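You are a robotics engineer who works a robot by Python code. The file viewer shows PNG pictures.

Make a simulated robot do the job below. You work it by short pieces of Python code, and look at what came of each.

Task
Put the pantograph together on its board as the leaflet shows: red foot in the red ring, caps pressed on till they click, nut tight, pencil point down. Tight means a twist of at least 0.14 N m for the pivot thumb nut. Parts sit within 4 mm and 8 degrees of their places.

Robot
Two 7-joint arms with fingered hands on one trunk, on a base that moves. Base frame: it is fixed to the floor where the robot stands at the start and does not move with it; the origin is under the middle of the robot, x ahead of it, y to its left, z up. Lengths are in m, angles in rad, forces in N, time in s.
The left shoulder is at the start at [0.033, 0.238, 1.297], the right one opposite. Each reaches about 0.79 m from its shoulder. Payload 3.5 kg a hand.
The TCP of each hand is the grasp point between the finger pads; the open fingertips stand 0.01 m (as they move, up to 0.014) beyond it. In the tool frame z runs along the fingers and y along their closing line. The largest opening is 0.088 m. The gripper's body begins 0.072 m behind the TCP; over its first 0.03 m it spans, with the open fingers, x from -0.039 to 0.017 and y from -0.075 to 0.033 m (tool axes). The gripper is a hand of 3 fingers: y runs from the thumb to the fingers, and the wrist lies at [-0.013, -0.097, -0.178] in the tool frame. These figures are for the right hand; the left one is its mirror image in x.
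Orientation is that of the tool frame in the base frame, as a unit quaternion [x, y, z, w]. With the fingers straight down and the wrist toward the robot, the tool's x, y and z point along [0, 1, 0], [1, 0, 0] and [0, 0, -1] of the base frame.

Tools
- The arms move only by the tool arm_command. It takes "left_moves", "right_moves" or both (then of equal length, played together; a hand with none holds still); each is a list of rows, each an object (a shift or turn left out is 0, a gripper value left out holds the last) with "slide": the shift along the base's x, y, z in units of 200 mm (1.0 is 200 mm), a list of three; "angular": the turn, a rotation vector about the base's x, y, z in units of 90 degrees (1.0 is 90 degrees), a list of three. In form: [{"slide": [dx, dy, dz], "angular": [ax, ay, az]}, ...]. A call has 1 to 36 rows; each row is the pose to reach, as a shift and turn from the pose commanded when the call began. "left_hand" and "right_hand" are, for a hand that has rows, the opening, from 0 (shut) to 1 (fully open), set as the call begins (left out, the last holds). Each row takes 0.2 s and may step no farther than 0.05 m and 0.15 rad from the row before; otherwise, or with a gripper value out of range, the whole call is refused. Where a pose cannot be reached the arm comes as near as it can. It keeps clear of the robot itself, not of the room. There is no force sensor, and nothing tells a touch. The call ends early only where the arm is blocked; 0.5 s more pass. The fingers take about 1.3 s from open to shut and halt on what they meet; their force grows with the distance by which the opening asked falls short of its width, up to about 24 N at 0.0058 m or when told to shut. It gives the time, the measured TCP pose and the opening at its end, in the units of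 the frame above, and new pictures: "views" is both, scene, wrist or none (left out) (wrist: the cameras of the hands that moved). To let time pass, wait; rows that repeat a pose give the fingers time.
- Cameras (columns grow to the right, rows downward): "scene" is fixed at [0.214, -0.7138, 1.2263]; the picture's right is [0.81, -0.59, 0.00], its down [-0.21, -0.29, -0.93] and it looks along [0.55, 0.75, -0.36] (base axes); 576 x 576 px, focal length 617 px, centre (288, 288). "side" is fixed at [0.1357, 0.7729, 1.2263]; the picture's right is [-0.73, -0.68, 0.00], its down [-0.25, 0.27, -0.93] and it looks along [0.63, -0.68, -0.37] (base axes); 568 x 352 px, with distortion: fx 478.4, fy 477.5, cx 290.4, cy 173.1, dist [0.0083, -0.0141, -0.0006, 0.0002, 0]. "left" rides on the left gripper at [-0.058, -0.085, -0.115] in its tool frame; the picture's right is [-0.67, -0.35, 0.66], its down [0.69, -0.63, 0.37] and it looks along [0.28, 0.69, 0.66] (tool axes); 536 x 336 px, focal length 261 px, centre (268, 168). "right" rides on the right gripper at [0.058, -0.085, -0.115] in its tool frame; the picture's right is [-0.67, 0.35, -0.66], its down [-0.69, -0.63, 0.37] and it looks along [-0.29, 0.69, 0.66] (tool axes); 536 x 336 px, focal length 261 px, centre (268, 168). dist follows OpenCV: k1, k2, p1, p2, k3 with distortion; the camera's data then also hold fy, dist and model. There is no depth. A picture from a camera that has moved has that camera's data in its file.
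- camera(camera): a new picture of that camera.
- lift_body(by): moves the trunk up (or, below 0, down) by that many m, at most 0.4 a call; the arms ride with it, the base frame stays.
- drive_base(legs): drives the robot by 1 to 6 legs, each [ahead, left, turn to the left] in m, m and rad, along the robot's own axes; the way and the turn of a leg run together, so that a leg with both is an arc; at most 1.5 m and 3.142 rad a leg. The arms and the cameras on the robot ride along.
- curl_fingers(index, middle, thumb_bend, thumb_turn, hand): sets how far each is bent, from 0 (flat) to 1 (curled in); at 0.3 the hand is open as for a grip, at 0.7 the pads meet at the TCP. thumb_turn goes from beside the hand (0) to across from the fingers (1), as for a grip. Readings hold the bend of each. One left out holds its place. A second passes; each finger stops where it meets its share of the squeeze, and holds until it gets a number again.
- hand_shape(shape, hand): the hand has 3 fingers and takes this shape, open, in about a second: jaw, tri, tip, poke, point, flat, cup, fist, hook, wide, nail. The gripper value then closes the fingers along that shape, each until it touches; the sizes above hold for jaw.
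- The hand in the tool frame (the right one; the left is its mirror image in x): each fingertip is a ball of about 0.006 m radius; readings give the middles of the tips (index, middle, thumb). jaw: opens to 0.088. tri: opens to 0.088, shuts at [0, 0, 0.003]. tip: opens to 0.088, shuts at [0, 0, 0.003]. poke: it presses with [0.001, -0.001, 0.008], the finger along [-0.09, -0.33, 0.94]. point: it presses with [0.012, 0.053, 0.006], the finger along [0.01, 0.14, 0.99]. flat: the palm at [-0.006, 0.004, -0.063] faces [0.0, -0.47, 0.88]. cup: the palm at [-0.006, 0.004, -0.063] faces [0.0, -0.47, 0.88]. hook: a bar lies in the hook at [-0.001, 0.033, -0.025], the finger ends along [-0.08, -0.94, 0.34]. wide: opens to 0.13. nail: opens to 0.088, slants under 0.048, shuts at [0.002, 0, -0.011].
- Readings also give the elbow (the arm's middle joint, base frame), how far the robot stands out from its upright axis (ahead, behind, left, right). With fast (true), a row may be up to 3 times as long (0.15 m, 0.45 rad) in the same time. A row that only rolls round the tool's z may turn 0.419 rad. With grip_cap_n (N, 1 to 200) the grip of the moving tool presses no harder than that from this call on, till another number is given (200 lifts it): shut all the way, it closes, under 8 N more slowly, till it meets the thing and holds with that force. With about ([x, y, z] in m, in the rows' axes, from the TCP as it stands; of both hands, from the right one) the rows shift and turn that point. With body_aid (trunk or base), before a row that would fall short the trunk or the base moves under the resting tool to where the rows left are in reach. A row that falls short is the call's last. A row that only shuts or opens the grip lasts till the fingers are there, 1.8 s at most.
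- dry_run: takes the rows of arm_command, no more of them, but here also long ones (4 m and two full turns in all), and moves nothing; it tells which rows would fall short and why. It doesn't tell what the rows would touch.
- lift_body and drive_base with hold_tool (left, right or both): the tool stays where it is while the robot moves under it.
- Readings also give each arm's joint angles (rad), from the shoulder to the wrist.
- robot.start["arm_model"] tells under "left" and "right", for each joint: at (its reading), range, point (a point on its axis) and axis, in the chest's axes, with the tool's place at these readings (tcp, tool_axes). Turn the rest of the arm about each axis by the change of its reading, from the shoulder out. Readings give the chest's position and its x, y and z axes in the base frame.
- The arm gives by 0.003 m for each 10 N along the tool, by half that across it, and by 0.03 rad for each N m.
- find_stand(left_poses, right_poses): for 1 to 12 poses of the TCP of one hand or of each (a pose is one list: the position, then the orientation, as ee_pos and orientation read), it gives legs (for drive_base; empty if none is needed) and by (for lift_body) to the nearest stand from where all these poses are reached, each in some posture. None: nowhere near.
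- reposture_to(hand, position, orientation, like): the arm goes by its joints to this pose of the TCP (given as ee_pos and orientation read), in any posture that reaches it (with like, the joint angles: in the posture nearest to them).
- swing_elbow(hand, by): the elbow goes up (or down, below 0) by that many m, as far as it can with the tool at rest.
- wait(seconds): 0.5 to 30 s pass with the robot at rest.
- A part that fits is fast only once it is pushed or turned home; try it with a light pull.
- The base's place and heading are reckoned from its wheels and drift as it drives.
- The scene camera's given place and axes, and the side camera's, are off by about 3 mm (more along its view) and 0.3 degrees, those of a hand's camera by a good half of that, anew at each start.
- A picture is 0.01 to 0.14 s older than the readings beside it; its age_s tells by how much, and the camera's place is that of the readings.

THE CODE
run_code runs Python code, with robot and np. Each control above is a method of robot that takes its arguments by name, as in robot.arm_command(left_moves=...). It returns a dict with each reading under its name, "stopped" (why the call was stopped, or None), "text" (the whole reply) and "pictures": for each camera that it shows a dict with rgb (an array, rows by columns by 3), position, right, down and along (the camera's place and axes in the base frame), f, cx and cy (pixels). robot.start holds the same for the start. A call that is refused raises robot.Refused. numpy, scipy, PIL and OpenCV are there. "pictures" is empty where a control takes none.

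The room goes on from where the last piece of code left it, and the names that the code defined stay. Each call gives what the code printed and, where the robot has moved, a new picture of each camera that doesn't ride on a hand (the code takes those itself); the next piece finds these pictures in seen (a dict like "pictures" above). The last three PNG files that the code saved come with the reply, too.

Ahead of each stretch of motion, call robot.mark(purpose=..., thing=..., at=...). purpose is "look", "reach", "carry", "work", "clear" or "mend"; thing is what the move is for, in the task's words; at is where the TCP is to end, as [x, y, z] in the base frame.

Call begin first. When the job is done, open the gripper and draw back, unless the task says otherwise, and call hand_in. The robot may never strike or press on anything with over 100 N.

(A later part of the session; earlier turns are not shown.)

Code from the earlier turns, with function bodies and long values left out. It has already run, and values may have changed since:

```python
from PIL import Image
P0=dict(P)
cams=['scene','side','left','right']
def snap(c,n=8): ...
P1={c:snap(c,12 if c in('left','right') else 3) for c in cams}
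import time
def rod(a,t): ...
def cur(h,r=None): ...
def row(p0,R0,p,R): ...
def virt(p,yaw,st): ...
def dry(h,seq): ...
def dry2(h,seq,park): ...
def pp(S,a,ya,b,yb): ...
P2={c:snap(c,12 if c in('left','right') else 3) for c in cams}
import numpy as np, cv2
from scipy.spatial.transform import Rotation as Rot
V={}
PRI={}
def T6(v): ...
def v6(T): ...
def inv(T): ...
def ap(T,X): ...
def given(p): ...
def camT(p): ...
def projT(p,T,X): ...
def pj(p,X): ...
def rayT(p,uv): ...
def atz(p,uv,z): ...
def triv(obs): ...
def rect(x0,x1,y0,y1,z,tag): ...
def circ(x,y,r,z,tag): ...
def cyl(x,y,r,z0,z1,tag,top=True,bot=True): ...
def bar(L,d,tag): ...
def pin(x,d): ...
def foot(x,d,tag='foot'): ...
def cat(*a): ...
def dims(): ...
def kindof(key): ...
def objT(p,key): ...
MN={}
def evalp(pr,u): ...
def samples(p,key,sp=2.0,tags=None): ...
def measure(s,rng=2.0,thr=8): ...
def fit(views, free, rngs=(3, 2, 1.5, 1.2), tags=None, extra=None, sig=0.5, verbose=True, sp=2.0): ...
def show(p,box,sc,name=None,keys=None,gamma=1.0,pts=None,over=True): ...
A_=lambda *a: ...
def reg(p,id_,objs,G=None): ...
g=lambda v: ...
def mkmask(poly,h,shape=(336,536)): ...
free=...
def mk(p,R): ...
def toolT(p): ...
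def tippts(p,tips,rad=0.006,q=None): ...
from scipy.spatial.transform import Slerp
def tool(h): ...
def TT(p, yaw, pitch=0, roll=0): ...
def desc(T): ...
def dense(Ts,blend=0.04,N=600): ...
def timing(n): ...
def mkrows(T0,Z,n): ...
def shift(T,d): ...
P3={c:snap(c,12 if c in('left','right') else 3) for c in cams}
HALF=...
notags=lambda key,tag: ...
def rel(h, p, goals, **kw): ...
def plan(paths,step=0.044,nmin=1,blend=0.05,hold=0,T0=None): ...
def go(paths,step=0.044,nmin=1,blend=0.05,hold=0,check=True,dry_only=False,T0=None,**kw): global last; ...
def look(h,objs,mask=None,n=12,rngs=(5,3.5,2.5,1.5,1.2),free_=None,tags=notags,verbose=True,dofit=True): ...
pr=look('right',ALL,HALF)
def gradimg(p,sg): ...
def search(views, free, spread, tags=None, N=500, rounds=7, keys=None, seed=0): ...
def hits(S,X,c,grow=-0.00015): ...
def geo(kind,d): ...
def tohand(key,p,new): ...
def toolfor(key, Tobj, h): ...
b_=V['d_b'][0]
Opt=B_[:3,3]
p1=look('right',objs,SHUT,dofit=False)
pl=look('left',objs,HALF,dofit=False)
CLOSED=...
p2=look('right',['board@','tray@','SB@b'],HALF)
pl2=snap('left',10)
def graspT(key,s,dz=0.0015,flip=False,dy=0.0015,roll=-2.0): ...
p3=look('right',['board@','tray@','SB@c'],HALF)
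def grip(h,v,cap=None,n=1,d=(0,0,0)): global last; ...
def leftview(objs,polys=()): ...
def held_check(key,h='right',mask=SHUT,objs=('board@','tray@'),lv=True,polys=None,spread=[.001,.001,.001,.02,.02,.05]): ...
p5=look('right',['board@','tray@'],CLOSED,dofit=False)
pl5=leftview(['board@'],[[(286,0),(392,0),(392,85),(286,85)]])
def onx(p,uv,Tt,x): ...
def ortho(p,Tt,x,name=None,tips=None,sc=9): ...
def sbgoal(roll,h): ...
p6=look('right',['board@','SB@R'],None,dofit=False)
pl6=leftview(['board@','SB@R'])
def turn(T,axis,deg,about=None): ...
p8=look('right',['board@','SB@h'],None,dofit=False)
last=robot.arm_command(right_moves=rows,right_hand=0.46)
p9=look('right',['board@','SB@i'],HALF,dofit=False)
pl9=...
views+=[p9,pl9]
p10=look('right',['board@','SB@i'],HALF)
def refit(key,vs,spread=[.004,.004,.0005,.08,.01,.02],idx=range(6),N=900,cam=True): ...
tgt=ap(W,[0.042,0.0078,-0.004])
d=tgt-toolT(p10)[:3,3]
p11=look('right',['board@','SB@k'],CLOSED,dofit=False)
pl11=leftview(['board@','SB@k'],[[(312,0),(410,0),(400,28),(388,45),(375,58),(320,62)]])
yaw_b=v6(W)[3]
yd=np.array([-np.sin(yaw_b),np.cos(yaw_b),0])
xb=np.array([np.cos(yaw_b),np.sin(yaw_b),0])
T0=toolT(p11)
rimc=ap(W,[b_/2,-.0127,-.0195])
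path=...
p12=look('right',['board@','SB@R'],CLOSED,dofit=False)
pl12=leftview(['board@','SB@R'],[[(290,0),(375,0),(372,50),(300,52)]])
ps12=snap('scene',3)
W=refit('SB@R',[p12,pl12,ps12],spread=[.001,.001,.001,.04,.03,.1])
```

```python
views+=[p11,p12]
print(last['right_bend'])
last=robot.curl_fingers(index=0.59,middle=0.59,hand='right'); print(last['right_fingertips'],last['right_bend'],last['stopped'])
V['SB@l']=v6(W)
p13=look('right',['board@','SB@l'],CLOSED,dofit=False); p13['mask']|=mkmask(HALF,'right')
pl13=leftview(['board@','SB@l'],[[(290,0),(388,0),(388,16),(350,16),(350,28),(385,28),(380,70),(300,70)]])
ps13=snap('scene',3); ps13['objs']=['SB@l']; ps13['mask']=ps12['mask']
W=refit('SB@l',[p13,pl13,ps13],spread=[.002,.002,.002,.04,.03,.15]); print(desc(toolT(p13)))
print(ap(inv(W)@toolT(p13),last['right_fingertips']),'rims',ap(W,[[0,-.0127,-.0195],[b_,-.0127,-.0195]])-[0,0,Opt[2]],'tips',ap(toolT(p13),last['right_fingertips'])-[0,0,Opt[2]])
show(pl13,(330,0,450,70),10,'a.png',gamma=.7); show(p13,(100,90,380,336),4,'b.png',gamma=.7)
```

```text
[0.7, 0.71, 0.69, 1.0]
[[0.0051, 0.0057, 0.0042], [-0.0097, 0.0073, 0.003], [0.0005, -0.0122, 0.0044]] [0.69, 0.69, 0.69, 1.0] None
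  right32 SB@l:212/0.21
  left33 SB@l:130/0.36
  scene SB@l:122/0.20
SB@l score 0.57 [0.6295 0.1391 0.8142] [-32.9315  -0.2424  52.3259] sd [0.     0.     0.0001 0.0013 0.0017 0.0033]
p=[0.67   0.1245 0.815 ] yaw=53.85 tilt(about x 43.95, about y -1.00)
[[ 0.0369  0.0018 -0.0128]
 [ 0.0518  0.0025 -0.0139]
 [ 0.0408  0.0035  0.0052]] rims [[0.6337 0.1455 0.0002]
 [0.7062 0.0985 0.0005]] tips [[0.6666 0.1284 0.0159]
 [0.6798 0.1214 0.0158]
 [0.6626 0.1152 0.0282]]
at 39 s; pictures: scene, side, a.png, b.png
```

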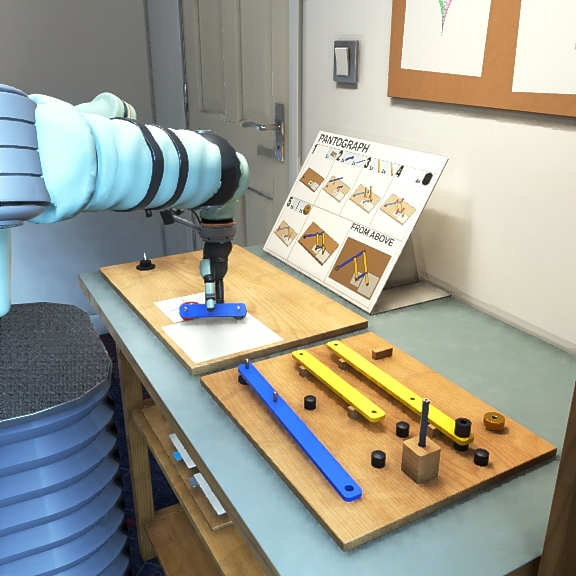

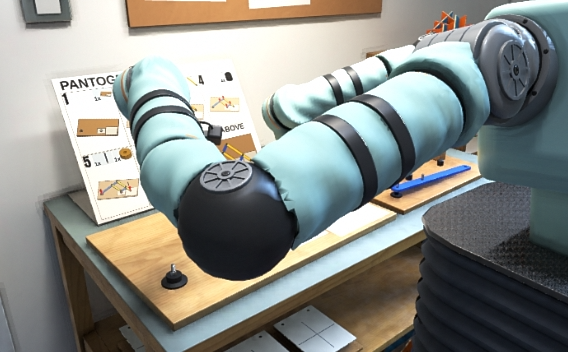

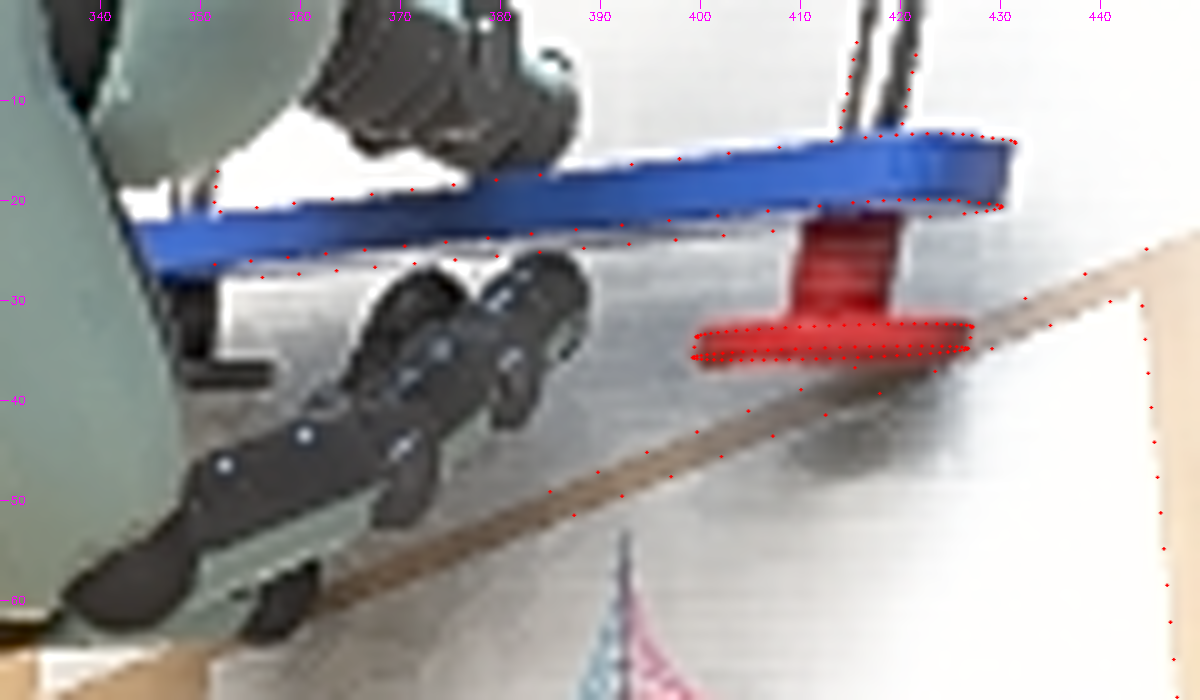

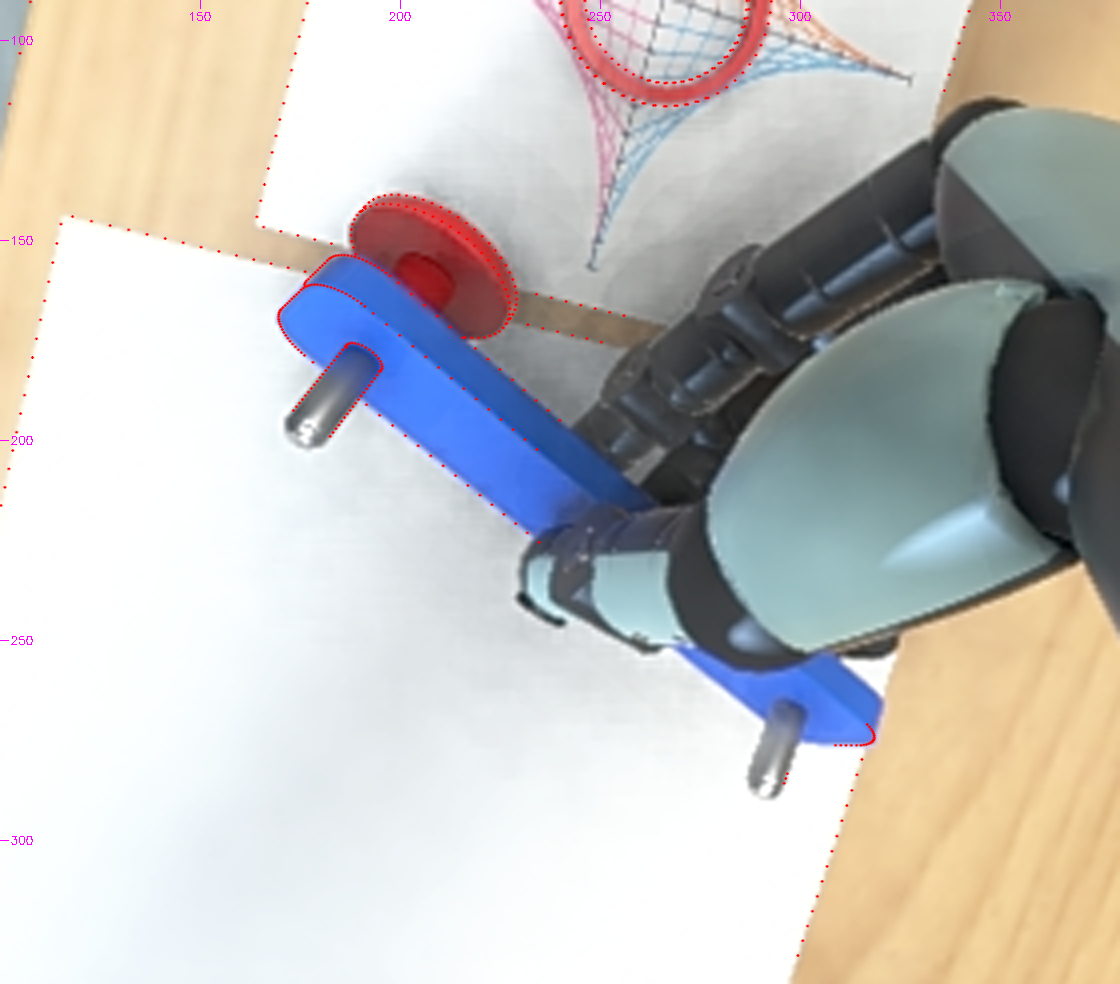

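```python
print(last['text'])
time.sleep(1.0)
q=snap('left',6); q.update(id=pl13['id'],objs=[]); show(q,(330,0,450,70),10,'a.png',gamma=.7)
r_=robot.dry_run(right_moves=[{'slide':[0,0,0]}]); print(r_['text'])
```

```text
time: 38.9
left_ee_pos: [0.7012, 0.3709, 0.9204]
left_orientation: [0.954, 0.301, 0.001, 0.001]
left_grip_width: 0.0402
left_shape: jaw
left_bend: [0.52, 0.52, 0.5, 1.0]
left_fingertips: [[-0.0046, 0.0252, 0.0032], [0.0102, 0.0258, 0.0029], [-0.0001, -0.0265, 0.0021]]
left_joint angles: [-0.124, 1.292, 0.363, 2.002, 2.082, -1.398, -0.147]
left_elbow: [0.3882, 0.553, 1.056]
right_ee_pos: [0.6678, 0.122, 0.8155]
right_orientation: [0.286, 0.882, -0.358, -0.108]
right_grip_width: 0.0041
right_shape: fingers
right_bend: [0.69, 0.69, 0.69, 1.0]
right_fingertips: [[0.0051, 0.0057, 0.0042], [-0.0097, 0.0073, 0.003], [0.0005, -0.0122, 0.0044]]
right_joint angles: [1.693, -0.213, -1.545, 0.728, 2.135, -1.7, 0.679]
right_elbow: [0.5595, -0.0744, 1.0903]
trunk travel left (down, up): [-0.214, 0.24]
robot x, y, heading: [0.2533, 0.0376, -0.162]
stands out: [0.483, 0.265, 0.602, 0.316]
chest position: [0.271, 0.0355, 1.1365]
chest axes: [[0.975, -0.1584, -0.1557], [0.1599, 0.9871, -0.0025], [0.1541, -0.0225, 0.9878]]
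every row is in reach
right fingertips at the last pose, as now bent (base frame): [[0.666, 0.127, 0.809], [0.679, 0.119, 0.809], [0.662, 0.113, 0.822]]
at 39 s; pictures: scene, side, a.png
```

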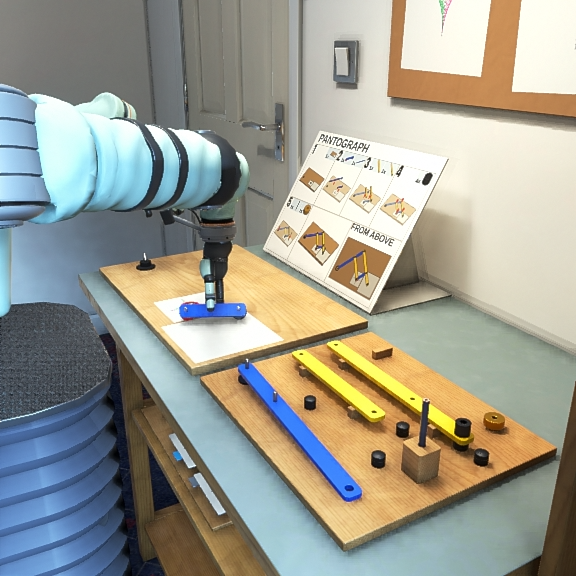

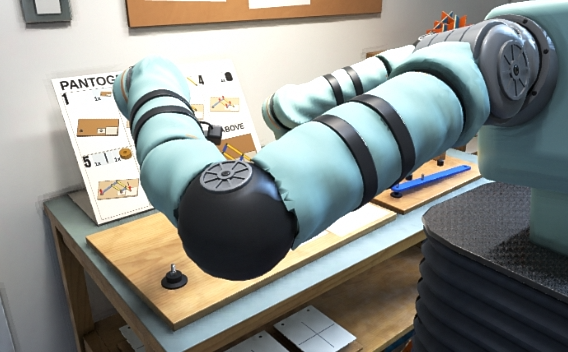

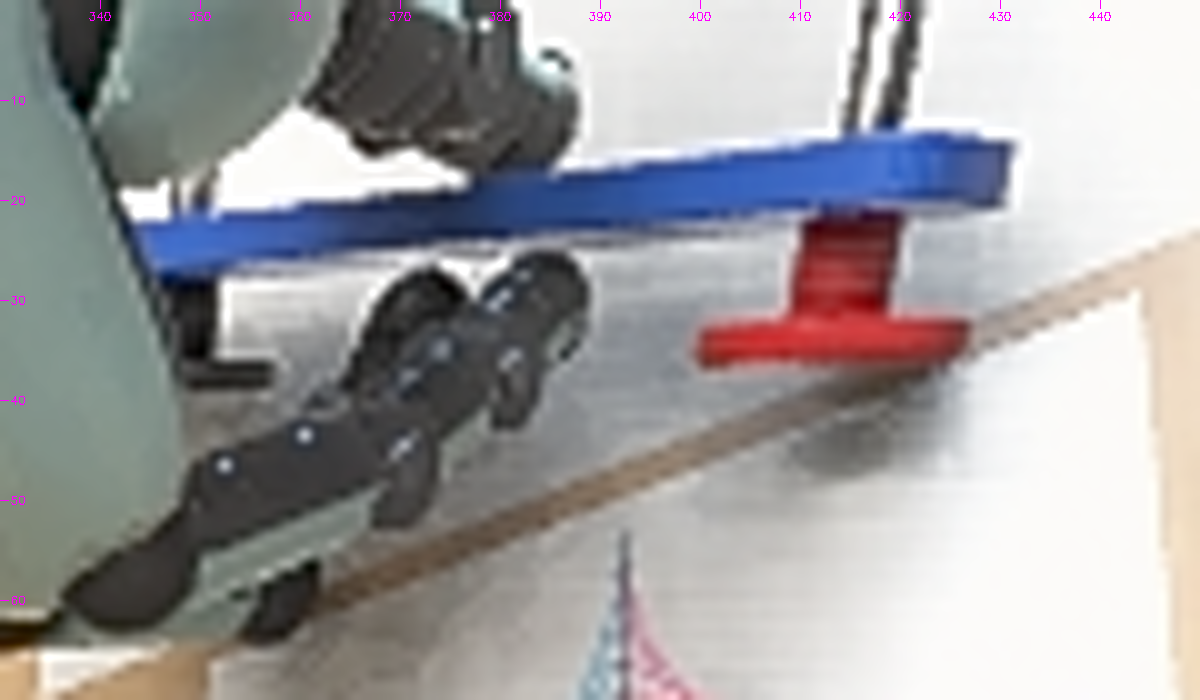

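```python
yaw_b=v6(W)[3]; yd=np.array([-np.sin(yaw_b),np.cos(yaw_b),0]); xb=np.array([np.cos(yaw_b),np.sin(yaw_b),0])
T0=toolT(p13)
go({'right':[shift(T0,yd*0.002+[0,0,0.001])]},T0={'right':T0},nmin=2,grip_cap_n=20); print(last['right_bend'])
if last['right_fingertips'][0][1]<0.014:
    last=robot.curl_fingers(index=0.58,middle=0.58,hand='right'); print(last['right_fingertips'],last['right_bend'],last['stopped'])
p14=look('right',['board@','SB@l'],CLOSED,dofit=False); p14['mask']|=mkmask(HALF,'right')
pl14=leftview(['board@','SB@l'],[[(290,0),(388,0),(388,16),(350,16),(350,28),(385,28),(380,70),(300,70)]])
W=refit('SB@l',[p14,pl14],spread=[.002,.002,.002,.04,.03,.15]); print(desc(toolT(p14)))
print(ap(inv(W)@toolT(p14),last['right_fingertips']),'rims',ap(W,[[0,-.0127,-.0195],[b_,-.0127,-.0195]])-[0,0,Opt[2]],'tips',ap(toolT(p14),last['right_fingertips'])-[0,0,Opt[2]])
show(pl14,(330,0,450,70),10,'a.png',gamma=.7); show(p14,(100,90,380,336),4,'b.png',gamma=.7)
```

```text
right p=[0.6695 0.1252 0.8192] yaw=53.65 tilt(about x 43.95, about y -1.21) | err mm [-1.53 -1.02  3.24] mrad [-1.5 -2.2 -1. ] | ee-cam [-1.6 -0.3 -1.4] w 0.012 elbow [0.5539, -0.0701, 1.0853] tips [[0.0052, 0.0156, 0.0044], [-0.0105, 0.0174, 0.0039], [0.0005, -0.0122, 0.0044]]
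t 40.0 chest [0.269, 0.0328, 1.1369] base [0.2533, 0.0376, -0.162]
[0.6, 0.59, 0.68, 1.0]
  right34 SB@l:198/0.17
  left35 SB@l:131/0.20
SB@l score 0.57 [0.6303 0.1405 0.8145] [-32.8498  -0.4132  48.0639] sd [0.     0.     0.0001 0.0018 0.0022 0.0035]
p=[0.6705 0.1264 0.817 ] yaw=53.79 tilt(about x 43.84, about y -1.07)
[[ 0.0367  0.0035 -0.0216]
 [ 0.0524  0.0036 -0.0229]
 [ 0.0403  0.0044  0.0063]] rims [[ 0.6337  0.1454 -0.    ]
 [ 0.7063  0.0986  0.0006]] tips [[0.6712 0.136  0.0109]
 [0.685  0.1282 0.0102]
 [0.6632 0.1171 0.0302]]
at 40 s; pictures: scene, side, a.png, b.png
```

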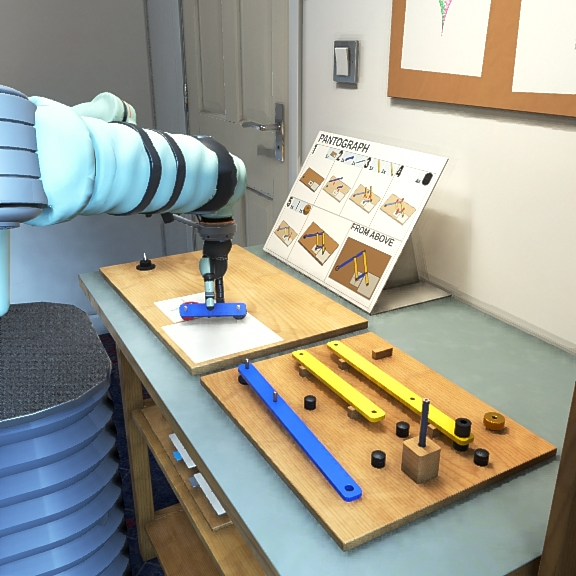

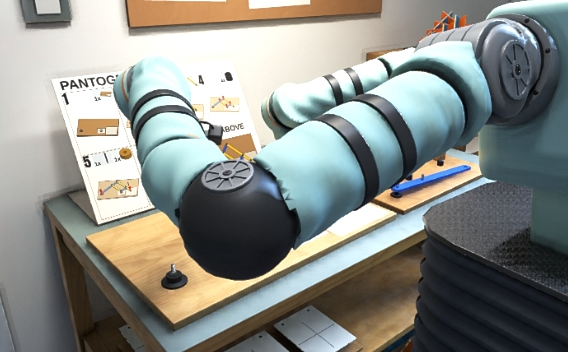

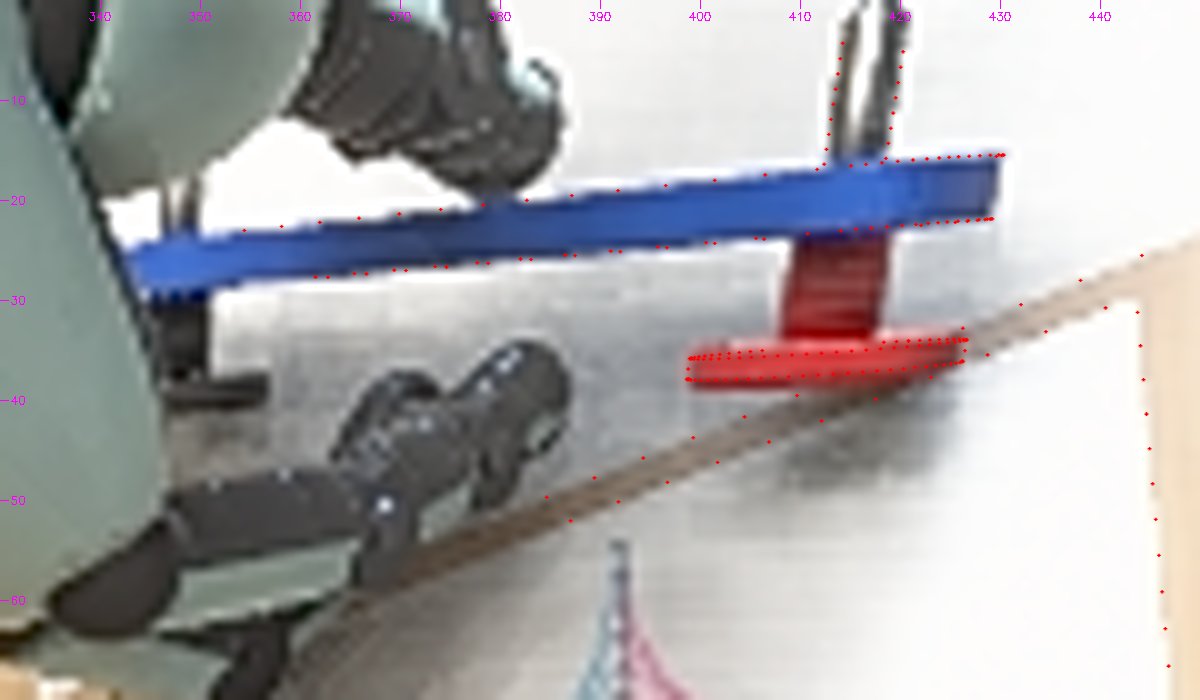

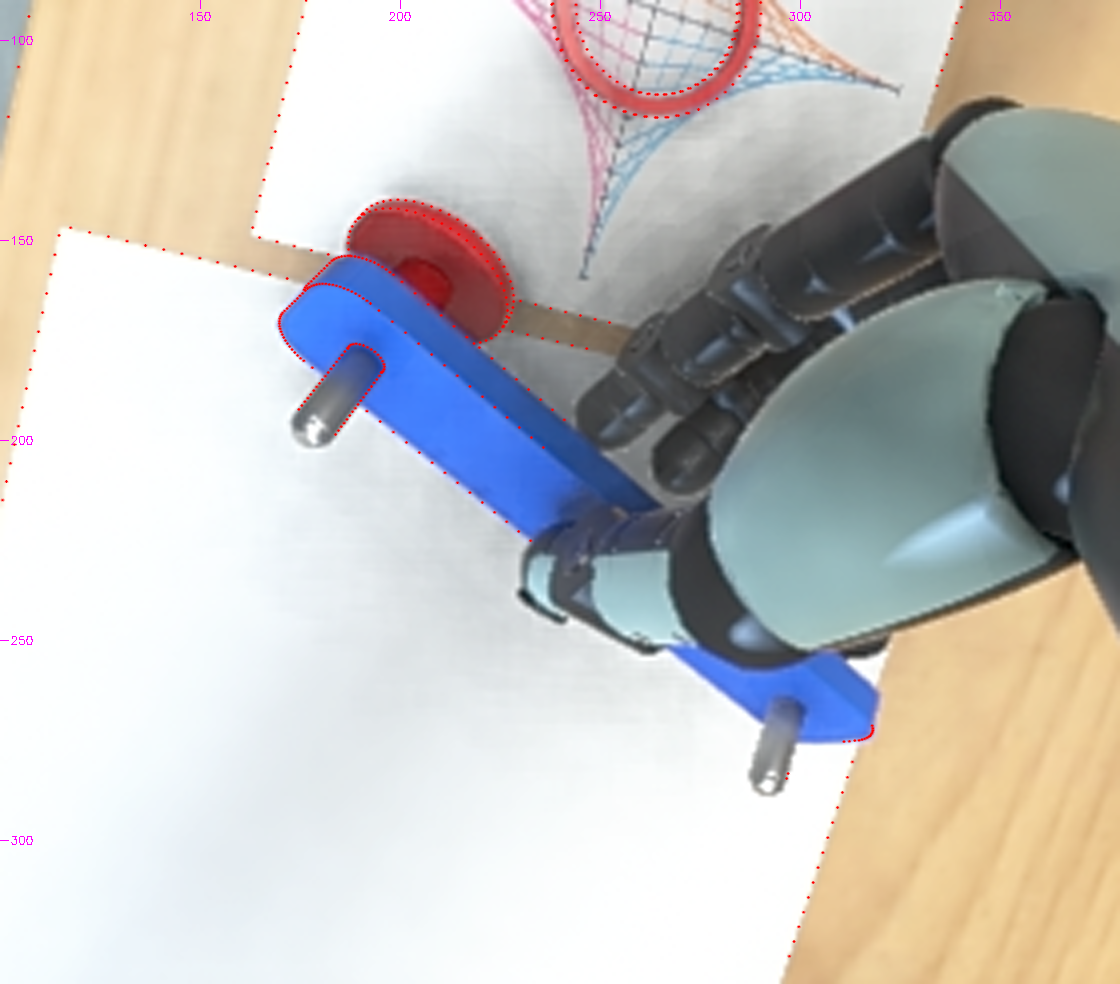

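```python
T0=toolT(p14); ft=ap(T0,[-0.002,0.0165,0.004])
path=[shift(turn(T0,xb,2,about=ft),yd*0.008+[0,0,0.0008]),shift(turn(T0,xb,6,about=ft),yd*0.019+[0,0,0.0005])]
go({'right':path},T0={'right':T0},step=0.005,blend=0)
p15=look('right',['board@','SB@m'],CLOSED,dofit=False); p15['mask']|=mkmask(HALF,'right')
pl15=leftview(['board@','SB@m'],[[(290,0),(388,0),(388,26),(350,26),(350,48),(385,48),(380,80),(300,80)]])
T=T6([0,0,0,yaw_b,0,0.05]); T[:3,3]=ap(W,[0,-.0127,-.0195])-T[:3,:3]@[0,-.0127,-.0195]; V['SB@m']=v6(T)
show(pl15,(330,0,450,90),10,'a.png',gamma=.7); show(p15,(100,90,380,336),4,'b.png',gamma=.7)
```

```text
right p=[0.6795 0.1394 0.8192] yaw=54.07 tilt(about x 38.16, about y -0.65) | err mm [-0.62 -1.76  2.67] mrad [-4.5  3.1 -0.1] | ee-cam [ 0.  -0.7 -2.7] w 0.015 elbow [0.5535, -0.0786, 1.0861] tips [[0.0051, 0.0184, 0.0042], [-0.0098, 0.0179, 0.0028], [0.0005, -0.0122, 0.0044]]
t 42.9 chest [0.2711, 0.0343, 1.1363] base [0.2533, 0.0376, -0.162]
at 43 s; pictures: scene, side, a.png, b.png
```

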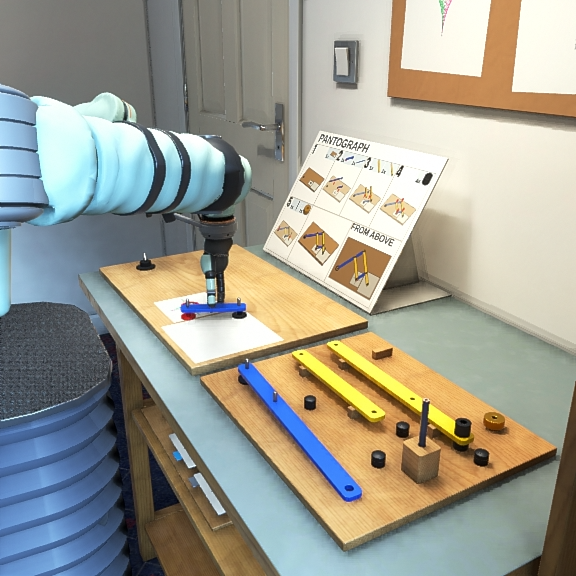

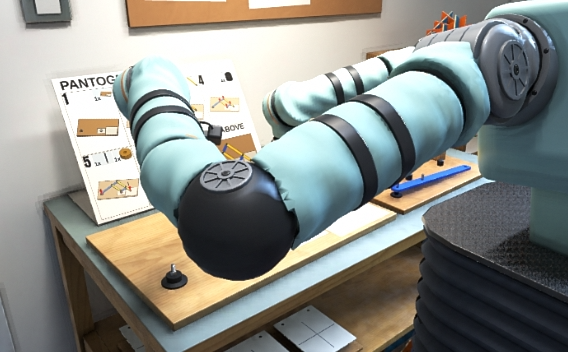

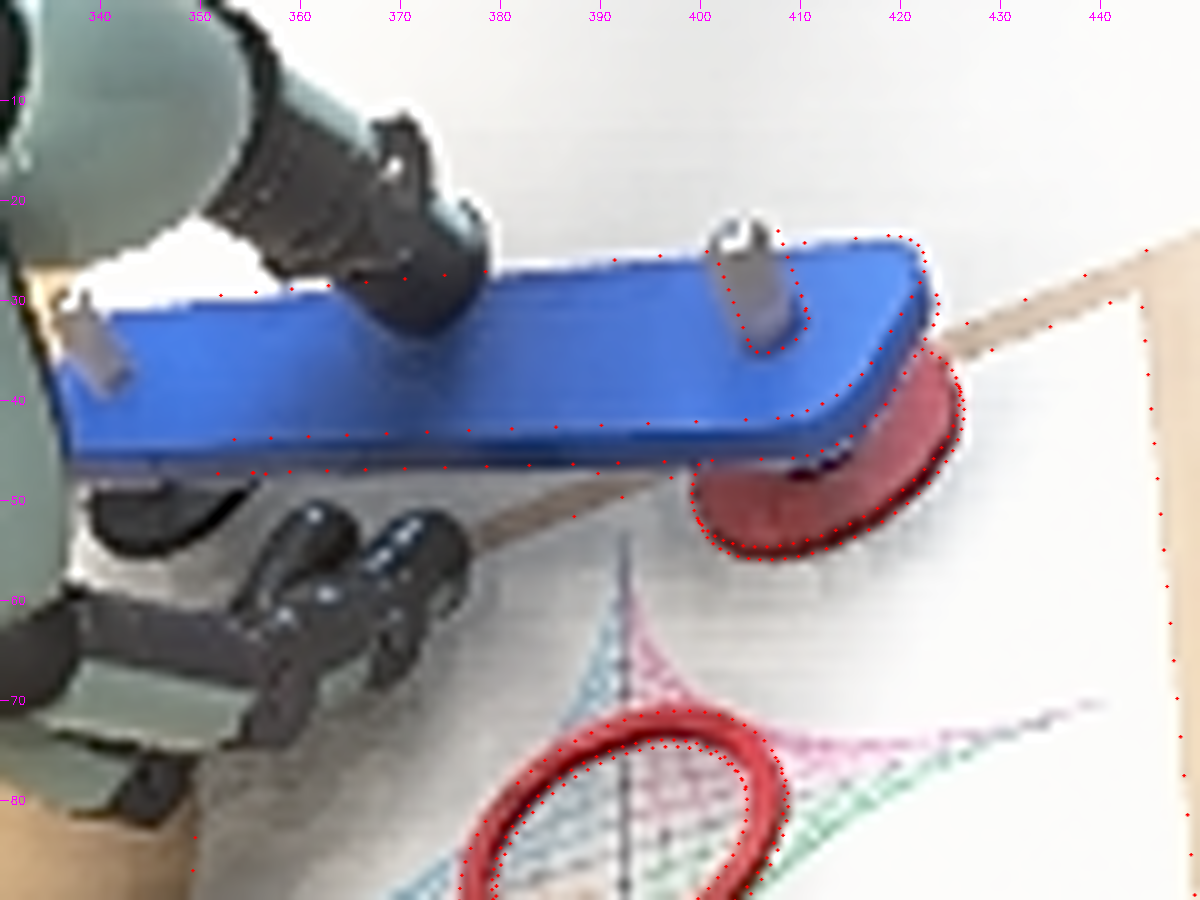

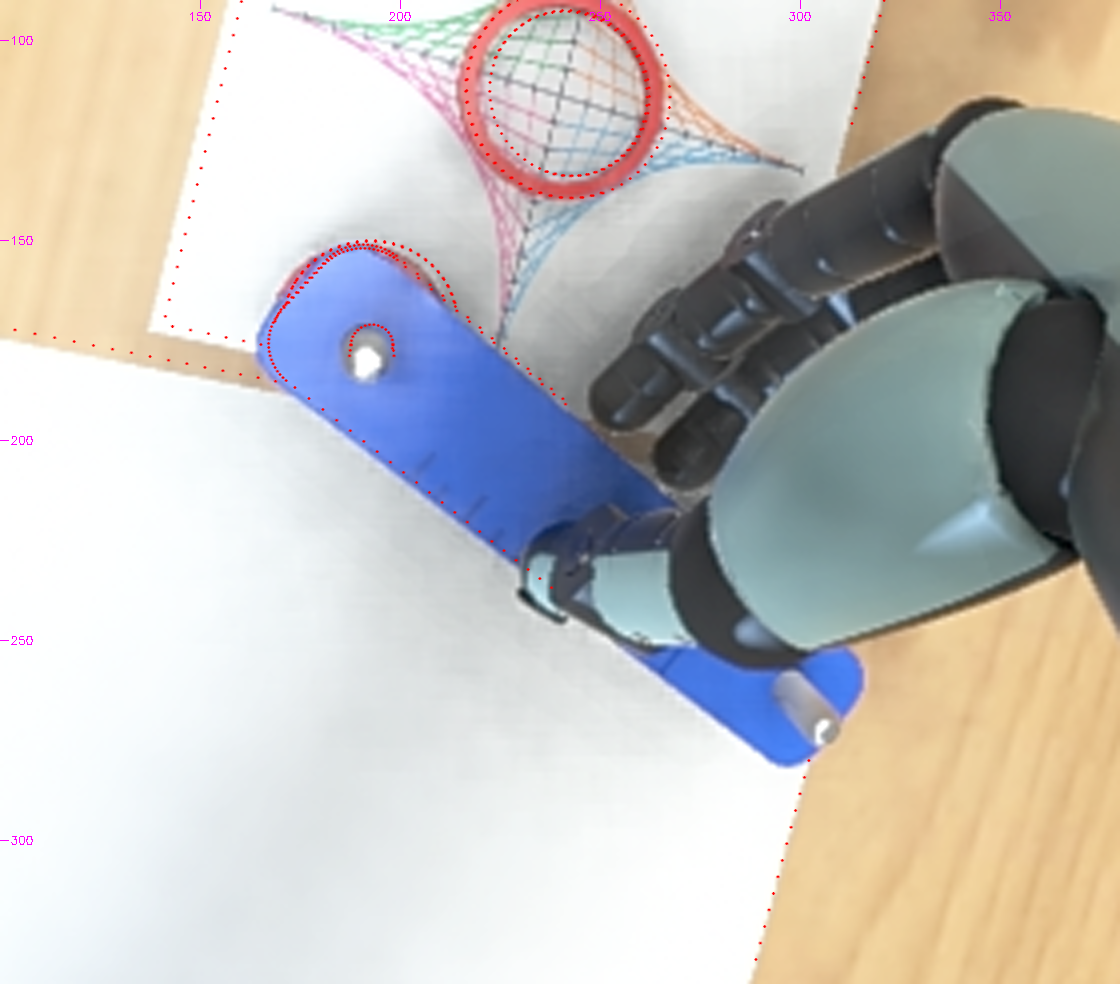

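```python
def foot(x,d,tag='foot'):
    return cyl(x,0,d['rf'],-d['hf'],-d['hf']+0.003,tag),[('y',x,0,d['rf'],-d['hf'],-d['hf']+0.003),('y',x,0,0.005,-d['hf'],-0.003)]
V['d_hf'][0]=0.0197
V['SB@m'][5]=0
pl15['mask']|=mkmask([(350,20),(380,20),(380,36),(350,36)],'right')
W=refit('SB@m',[p15,pl15],spread=[.001,.001,.0005,.02,.005,.01])
V['SB@x6']=np.r_[0.6298,0.1458,0.8198,np.radians([-46.1554,-0.5523,24.0963])]; V['SB@x12']=np.r_[0.6284,0.1376,0.8136,np.radians([-33.0207,-0.2528,57.1516])]
for p in(p6,pl6): p['objs']=['board@','SB@x6']; p.pop('with',None)
for p in(p12,pl12): p['objs']=['board@','SB@x12']; p.pop('with',None)
views=[P0[c] for c in cams]+[P1['left'],P1['right'],P2['left'],P2['right'],P3['left'],P3['right'],pr,p1,pl,p2,pl2,p3,p5,pl5,p6,pl6,p8,p9,pl9,p10,p11,pl11,p12,pl12,p14,pl14,p15,pl15]
freeA={k:v for k,v in free.items()}
seenl=False
for p in views:
    if 'id' in p:
        freeA['n_'+p['id']]=None; dup=p['cam']=='left' and int(p['id'][4:])>3
        PRI['n_'+p['id']]=(np.zeros(6),A_(.001,.001,.001,.0012,.0012,.0012)*(4 if dup else 1)); p['wt']=0.5 if dup else 1
    for k in p['objs']:
        if k.startswith('SB@') and k!='SB@t': freeA[k]=None
freeA['SB@m']=[0,1,2,3]; V['SB@m'][4:]=0
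for k in['d_ringz','d_rr0','d_rr1','d_h1','d_hp','d_h3','d_bw']: freeA.pop(k,None)
t0=time.time(); G,SD=fit(views,freeA,rngs=(1.5,1.2),tags=notags,verbose=False,sp=2.5); print(time.time()-t0)
for k in freeA:
    if k.startswith('m_') or k.startswith('n_right') or '@t' in k or k in('board@','tray@','SB@m','G0'): print(k,V[k],SD[k] if k.startswith('m_') else '')
print({k:round(v*1000,2) for k,v in dims().items()})
for h in('left','right'): print(h,'mount shift in tool',MN[h][:3,:3]@V['m_'+h][:3])
```

```text
right36 SB@m:162/0.25
  left37 SB@m:123/0.27
SB@m score 0.56 [0.6404 0.1563 0.8127] [-32.7106  -0.3184  -0.0816] sd [0.     0.0001 0.0001 0.0034 0.0032 0.0042]
17.50252103805542
G0 [ 0.0021 -0.0023  0.      0.002   0.0003 -0.    ] 
m_scene [ 0.0026  0.0008 -0.0001  0.0004 -0.0036 -0.0073] [0.0009 0.0005 0.0008 0.0005 0.0009 0.0005]
m_side [ 0.002   0.0006  0.0063 -0.0045  0.0003 -0.0026] [0.001  0.0007 0.0009 0.0006 0.001  0.0007]
m_left [ 0.0006 -0.0004  0.0018 -0.0007  0.0017 -0.0026] [0.0006 0.0006 0.0006 0.0009 0.0009 0.0009]
m_right [-0.0011  0.0016  0.0007 -0.0009 -0.0018 -0.0009] [0.0004 0.0005 0.0004 0.0007 0.0005 0.0006]
n_right0 [-0.     -0.0001 -0.0002 -0.0001 -0.0007 -0.0007] 
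n_right1 [ 0.0006 -0.0001 -0.0001  0.0002 -0.0002 -0.0004] 
n_right2 [-0.0012 -0.0011  0.0006  0.0008 -0.0006  0.0006] 
board@ [ 0.688   0.4353  0.7921 -0.0896  0.      0.    ] 
tray@ [ 0.5621 -0.0283  0.7897 -0.1127  0.      0.    ] 
LB@t [ 0.5712 -0.3344  0.7972  1.4212 -0.0526  0.    ] 
SB@t [ 0.8058 -0.1563  0.8098 -1.752   0.      0.    ] 
YS@t [ 0.6953 -0.0883  0.8105 -1.6835  0.      0.    ] 
YL@t [ 0.7548 -0.0948  0.8103 -1.6832  0.      0.    ] 
nut@t [ 0.792  -0.3479  0.7906  0.      0.      0.    ] 
pen@t [ 0.6557 -0.3541  0.882   0.      0.      0.    ] 
cap0@t [ 0.6393 -0.1812  0.7906  0.      0.      0.    ] 
cap1@t [ 0.6919 -0.2931  0.7906  0.      0.      0.    ] 
cap2@t [ 0.6291 -0.3172  0.7906  0.      0.      0.    ] 
cap3@t [ 0.7238 -0.3824  0.7906  0.      0.      0.    ] 
n_right3 [-0.0011  0.0003 -0.0013 -0.0006  0.     -0.0003] 
n_right5 [-0.0011  0.0013 -0.0001  0.0007 -0.     -0.0001] 
n_right7 [ 0.     -0.0003 -0.0005 -0.0005 -0.0004 -0.    ] 
n_right9 [-0.0011  0.0006 -0.0006  0.0002  0.0002 -0.0009] 
n_right11 [ 0.0007  0.0004 -0.0012  0.0007 -0.0002 -0.0005] 
n_right16 [ 0.0008  0.0004 -0.0001 -0.0008 -0.0001 -0.    ] 
n_right18 [ 0.0008  0.0005  0.0005 -0.0002  0.0004 -0.0003] 
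n_right22 [ 0.0003 -0.0001  0.0011 -0.0004 -0.0012  0.0007] 
n_right24 [ 0.      0.0001 -0.0006  0.0002  0.0002 -0.0003] 
n_right26 [-0.001  -0.0001 -0.0004  0.0001  0.0006  0.0005] 
n_right28 [ 0.      0.0005 -0.0003  0.0002 -0.0004 -0.0009] 
n_right30 [ 0.0009 -0.0007  0.0001 -0.0001  0.0008  0.0009] 
n_right34 [ 0.0005 -0.0008  0.0014 -0.0005 -0.      0.001 ] 
n_right36 [ 0.0005 -0.0003  0.0021  0.0001  0.0011  0.0007] 
SB@m [ 0.6407  0.1561  0.8129 -0.5757  0.      0.    ] 
{'a': 172.68, 'b': 86.33, 'w': 22.11, 't': 5.87, 'e': 11.93, 'rc': 6.64, 'rp': 2.88, 'hp': 14.0, 'rf': 12.76, 'hf': 18.9, 'rH': 4.52, 'rh': 2.68, 'rs': 8.53, 'hs': 15.79, 'bx0': -85.03, 'bx1': 232.9, 'by0': -448.49, 'by1': 48.6, 'px0': -75.62, 'px1': 73.89, 'py0': -439.44, 'py1': -294.86, 'sx0': -50.77, 'sx1': 48.92, 'sy0': -289.52, 'sy1': -189.84, 'pz': 1.25, 'ringx': -0.57, 'ringy': -239.47, 'rr1': 16.66, 'rr0': 13.09, 'ringz': 2.04, 'r1': 20.15, 'h1': 0.76, 'r2': 11.38, 'h2': 12.99, 'r3': 3.0, 'h3': 34.0, 'tx': 297.96, 'ty': 357.74, 'rcap': 7.6, 'hcap': 12.83, 'rn': 12.15, 'hn0': 3.8, 'hn1': 13.15, 'rnh': 2.68, 'rpen': 3.38, 'bw': 16.0}
left mount shift in tool [-0.0002  0.0013  0.0015]
right mount shift in tool [-0.0006 -0.001   0.0018]
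at 43 s; pictures: none, as the robot has not moved
```

```python
W=T6(V['SB@m']); T0=toolT(p15); print(ap(inv(W)@T0,last['right_fingertips']),ap(inv(W),T0[:3,3]))
a_=V['d_a'][0]; b_=V['d_b'][0]; B_=T6(V['board@']); Opt=B_[:3,3]; Tring=ap(B_,[V['d_ringx'][0],V['d_ringy'][0],0])
def graspT(key,s,top=0.0007,flip=False,dy=0.0,roll=-1.0):
    To=T6(V[key]); x,y,z=To[:3,0],To[:3,1],To[:3,2]; ty=-y if flip else y
    R=np.array([np.cross(ty,-z),ty,-z]).T
    return mk(ap(To,[s,0,top])+ty*dy,R@rod(np.array([1.,0,0]),np.radians(roll)))
g3=graspT('SB@m',b_/2-0.001); print(desc(g3))
sl=Slerp([0,1],Rot.from_matrix([T0[:3,:3],g3[:3,:3]])); rows=[]
for u,dz in[(0.03,0.003),(0.12,0.005),(0.28,0.005),(0.46,0.004),(0.64,0.003),(0.8,0.002),(0.92,0.001),(1,0),(1,0)]:
    rows.append(row(T0[:3,3],T0[:3,:3],T0[:3,3]+(g3[:3,3]-T0[:3,3])*u+[0,0,dz],sl(u).as_matrix()))
    Tt=mk(T0[:3,3]+(g3[:3,3]-T0[:3,3])*u+[0,0,dz],sl(u).as_matrix()); print(u,ap(inv(W)@Tt,[[0.005,0.026,0.003],[0,-0.026,0.002]])[:,1:].ravel())
robot.mark(purpose='reach',thing='short blue bar',at=[float(v) for v in g3[:3,3]])
print(robot.dry_run(right_moves=rows)['text'].split('\n')[0])
last=robot.arm_command(right_moves=rows,right_hand=0.46); print(last['stopped'],last['right_shape'],last['right_grip_width'],last['right_fingertips'],last['time'])
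p16=look('right',['board@','SB@m'],HALF); print(toolT(p16)[:3,3]-g3[:3,3]); print(ap(inv(W)@toolT(p16),last['right_fingertips']))
show(p16,(100,90,380,336),4,'b.png',gamma=.7)
```

```text
[[ 0.038   0.0202 -0.0103]
 [ 0.0529  0.02   -0.0088]
 [ 0.0414 -0.0042  0.0085]] [0.0424 0.0081 0.0044]
p=[0.676  0.1331 0.8136] yaw=57.01 tilt(about x -1.00, about y 0.00)
0.03 [ 0.0271 -0.0108 -0.0141  0.0213]
0.12 [ 0.0274 -0.0079 -0.0156  0.0216]
0.28 [ 0.0278 -0.0062 -0.0182  0.0184]
0.46 [ 0.0279 -0.0051 -0.0207  0.0138]
0.64 [ 0.0277 -0.0038 -0.0228  0.009 ]
0.8 [ 0.0271 -0.0026 -0.0244  0.0045]
0.92 [ 0.0265 -0.002  -0.0254  0.001 ]
1 [ 0.026  -0.0018 -0.026  -0.0018]
1 [ 0.026  -0.0018 -0.026  -0.0018]
every row is in reach
None jaw 0.0391 [[0.0051, 0.0257, 0.0043], [-0.0105, 0.0261, 0.0028], [-0.0001, -0.0272, 0.0034]] 45.5
  right38 board@:351/0.21 SB@m:211/0.15
right38 n [-0.0001 -0.0005 -0.0001 -0.001   0.0011 -0.003 ] sd [0.0001 0.0001 0.0001 0.0005 0.0005 0.0005] p=[0.6743 0.1331 0.8141] yaw=56.94 tilt(about x -0.72, about y -0.04)
[-0.0017  0.      0.0005]
[[ 0.0357  0.0249 -0.0028]
 [ 0.0513  0.0252 -0.0013]
 [ 0.0408 -0.0281 -0.0025]]
at 46 s; pictures: scene, side, b.png
```

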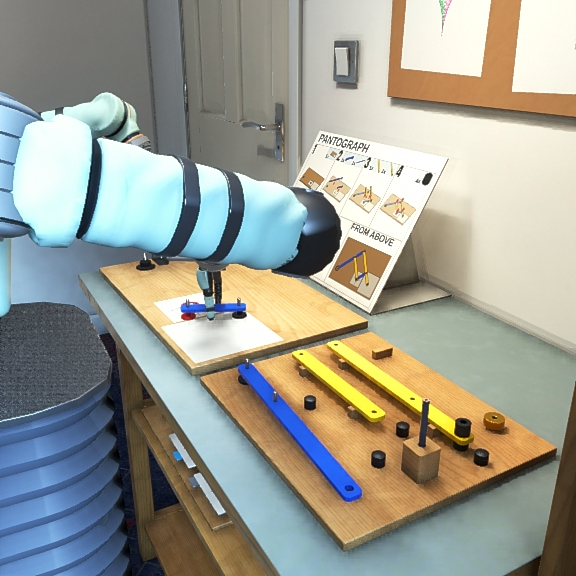

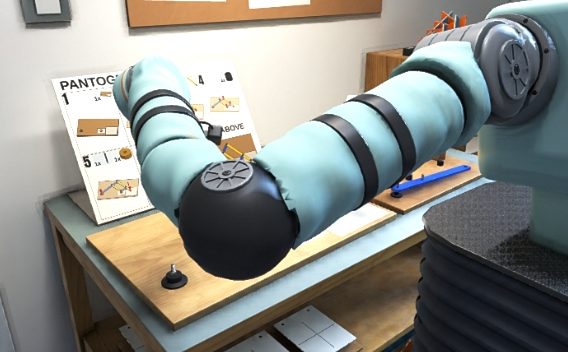

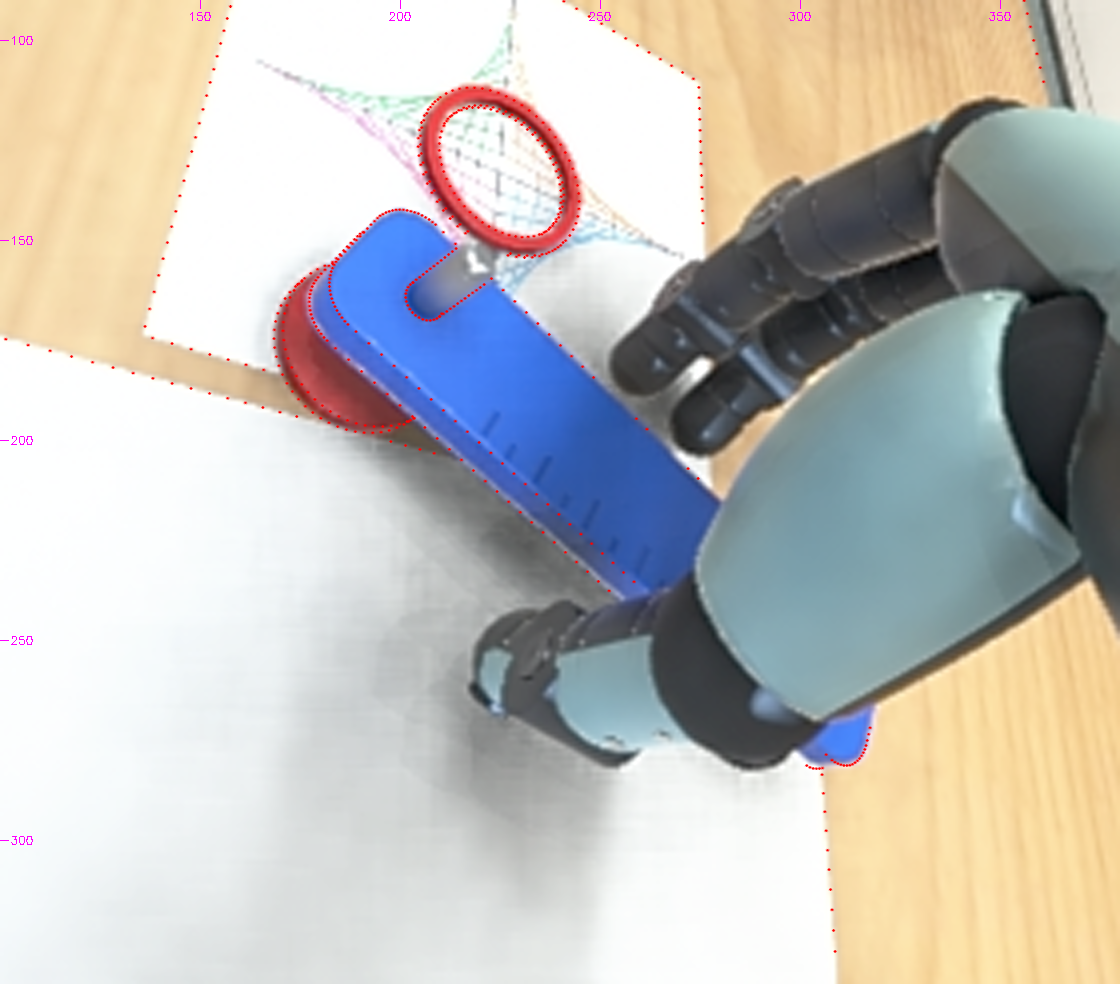

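```python
pl16=leftview(['board@','SB@m'],[[(312,0),(372,0),(365,24),(365,45),(378,55),(372,76),(320,72)],[(368,0),(410,0),(405,22),(376,22)]])
fit([pl16],{'n_'+pl16['id']:None},rngs=(3,2,1.2),tags=notags)
ps16=snap('scene',3); ps16['objs']=['SB@m']
tp=last['right_fingertips']
a=show(pl16,(340,0,420,80),12,gamma=.55,pts=tippts(pl16,tp,q=p16),over=False); b=show(p16,(210,160,300,290),7,gamma=.55,pts=tippts(p16,tp),over=False)
Image.fromarray(a).save('a.png'); Image.fromarray(b).save('b.png'); show(ps16,(185,280,245,325),16,'c.png',gamma=.55,pts=tippts(ps16,tp,q=p16),over=False)
```

```text
left39 board@:379/0.20 SB@m:118/0.14
at 46 s; pictures: a.png, b.png, c.png
```

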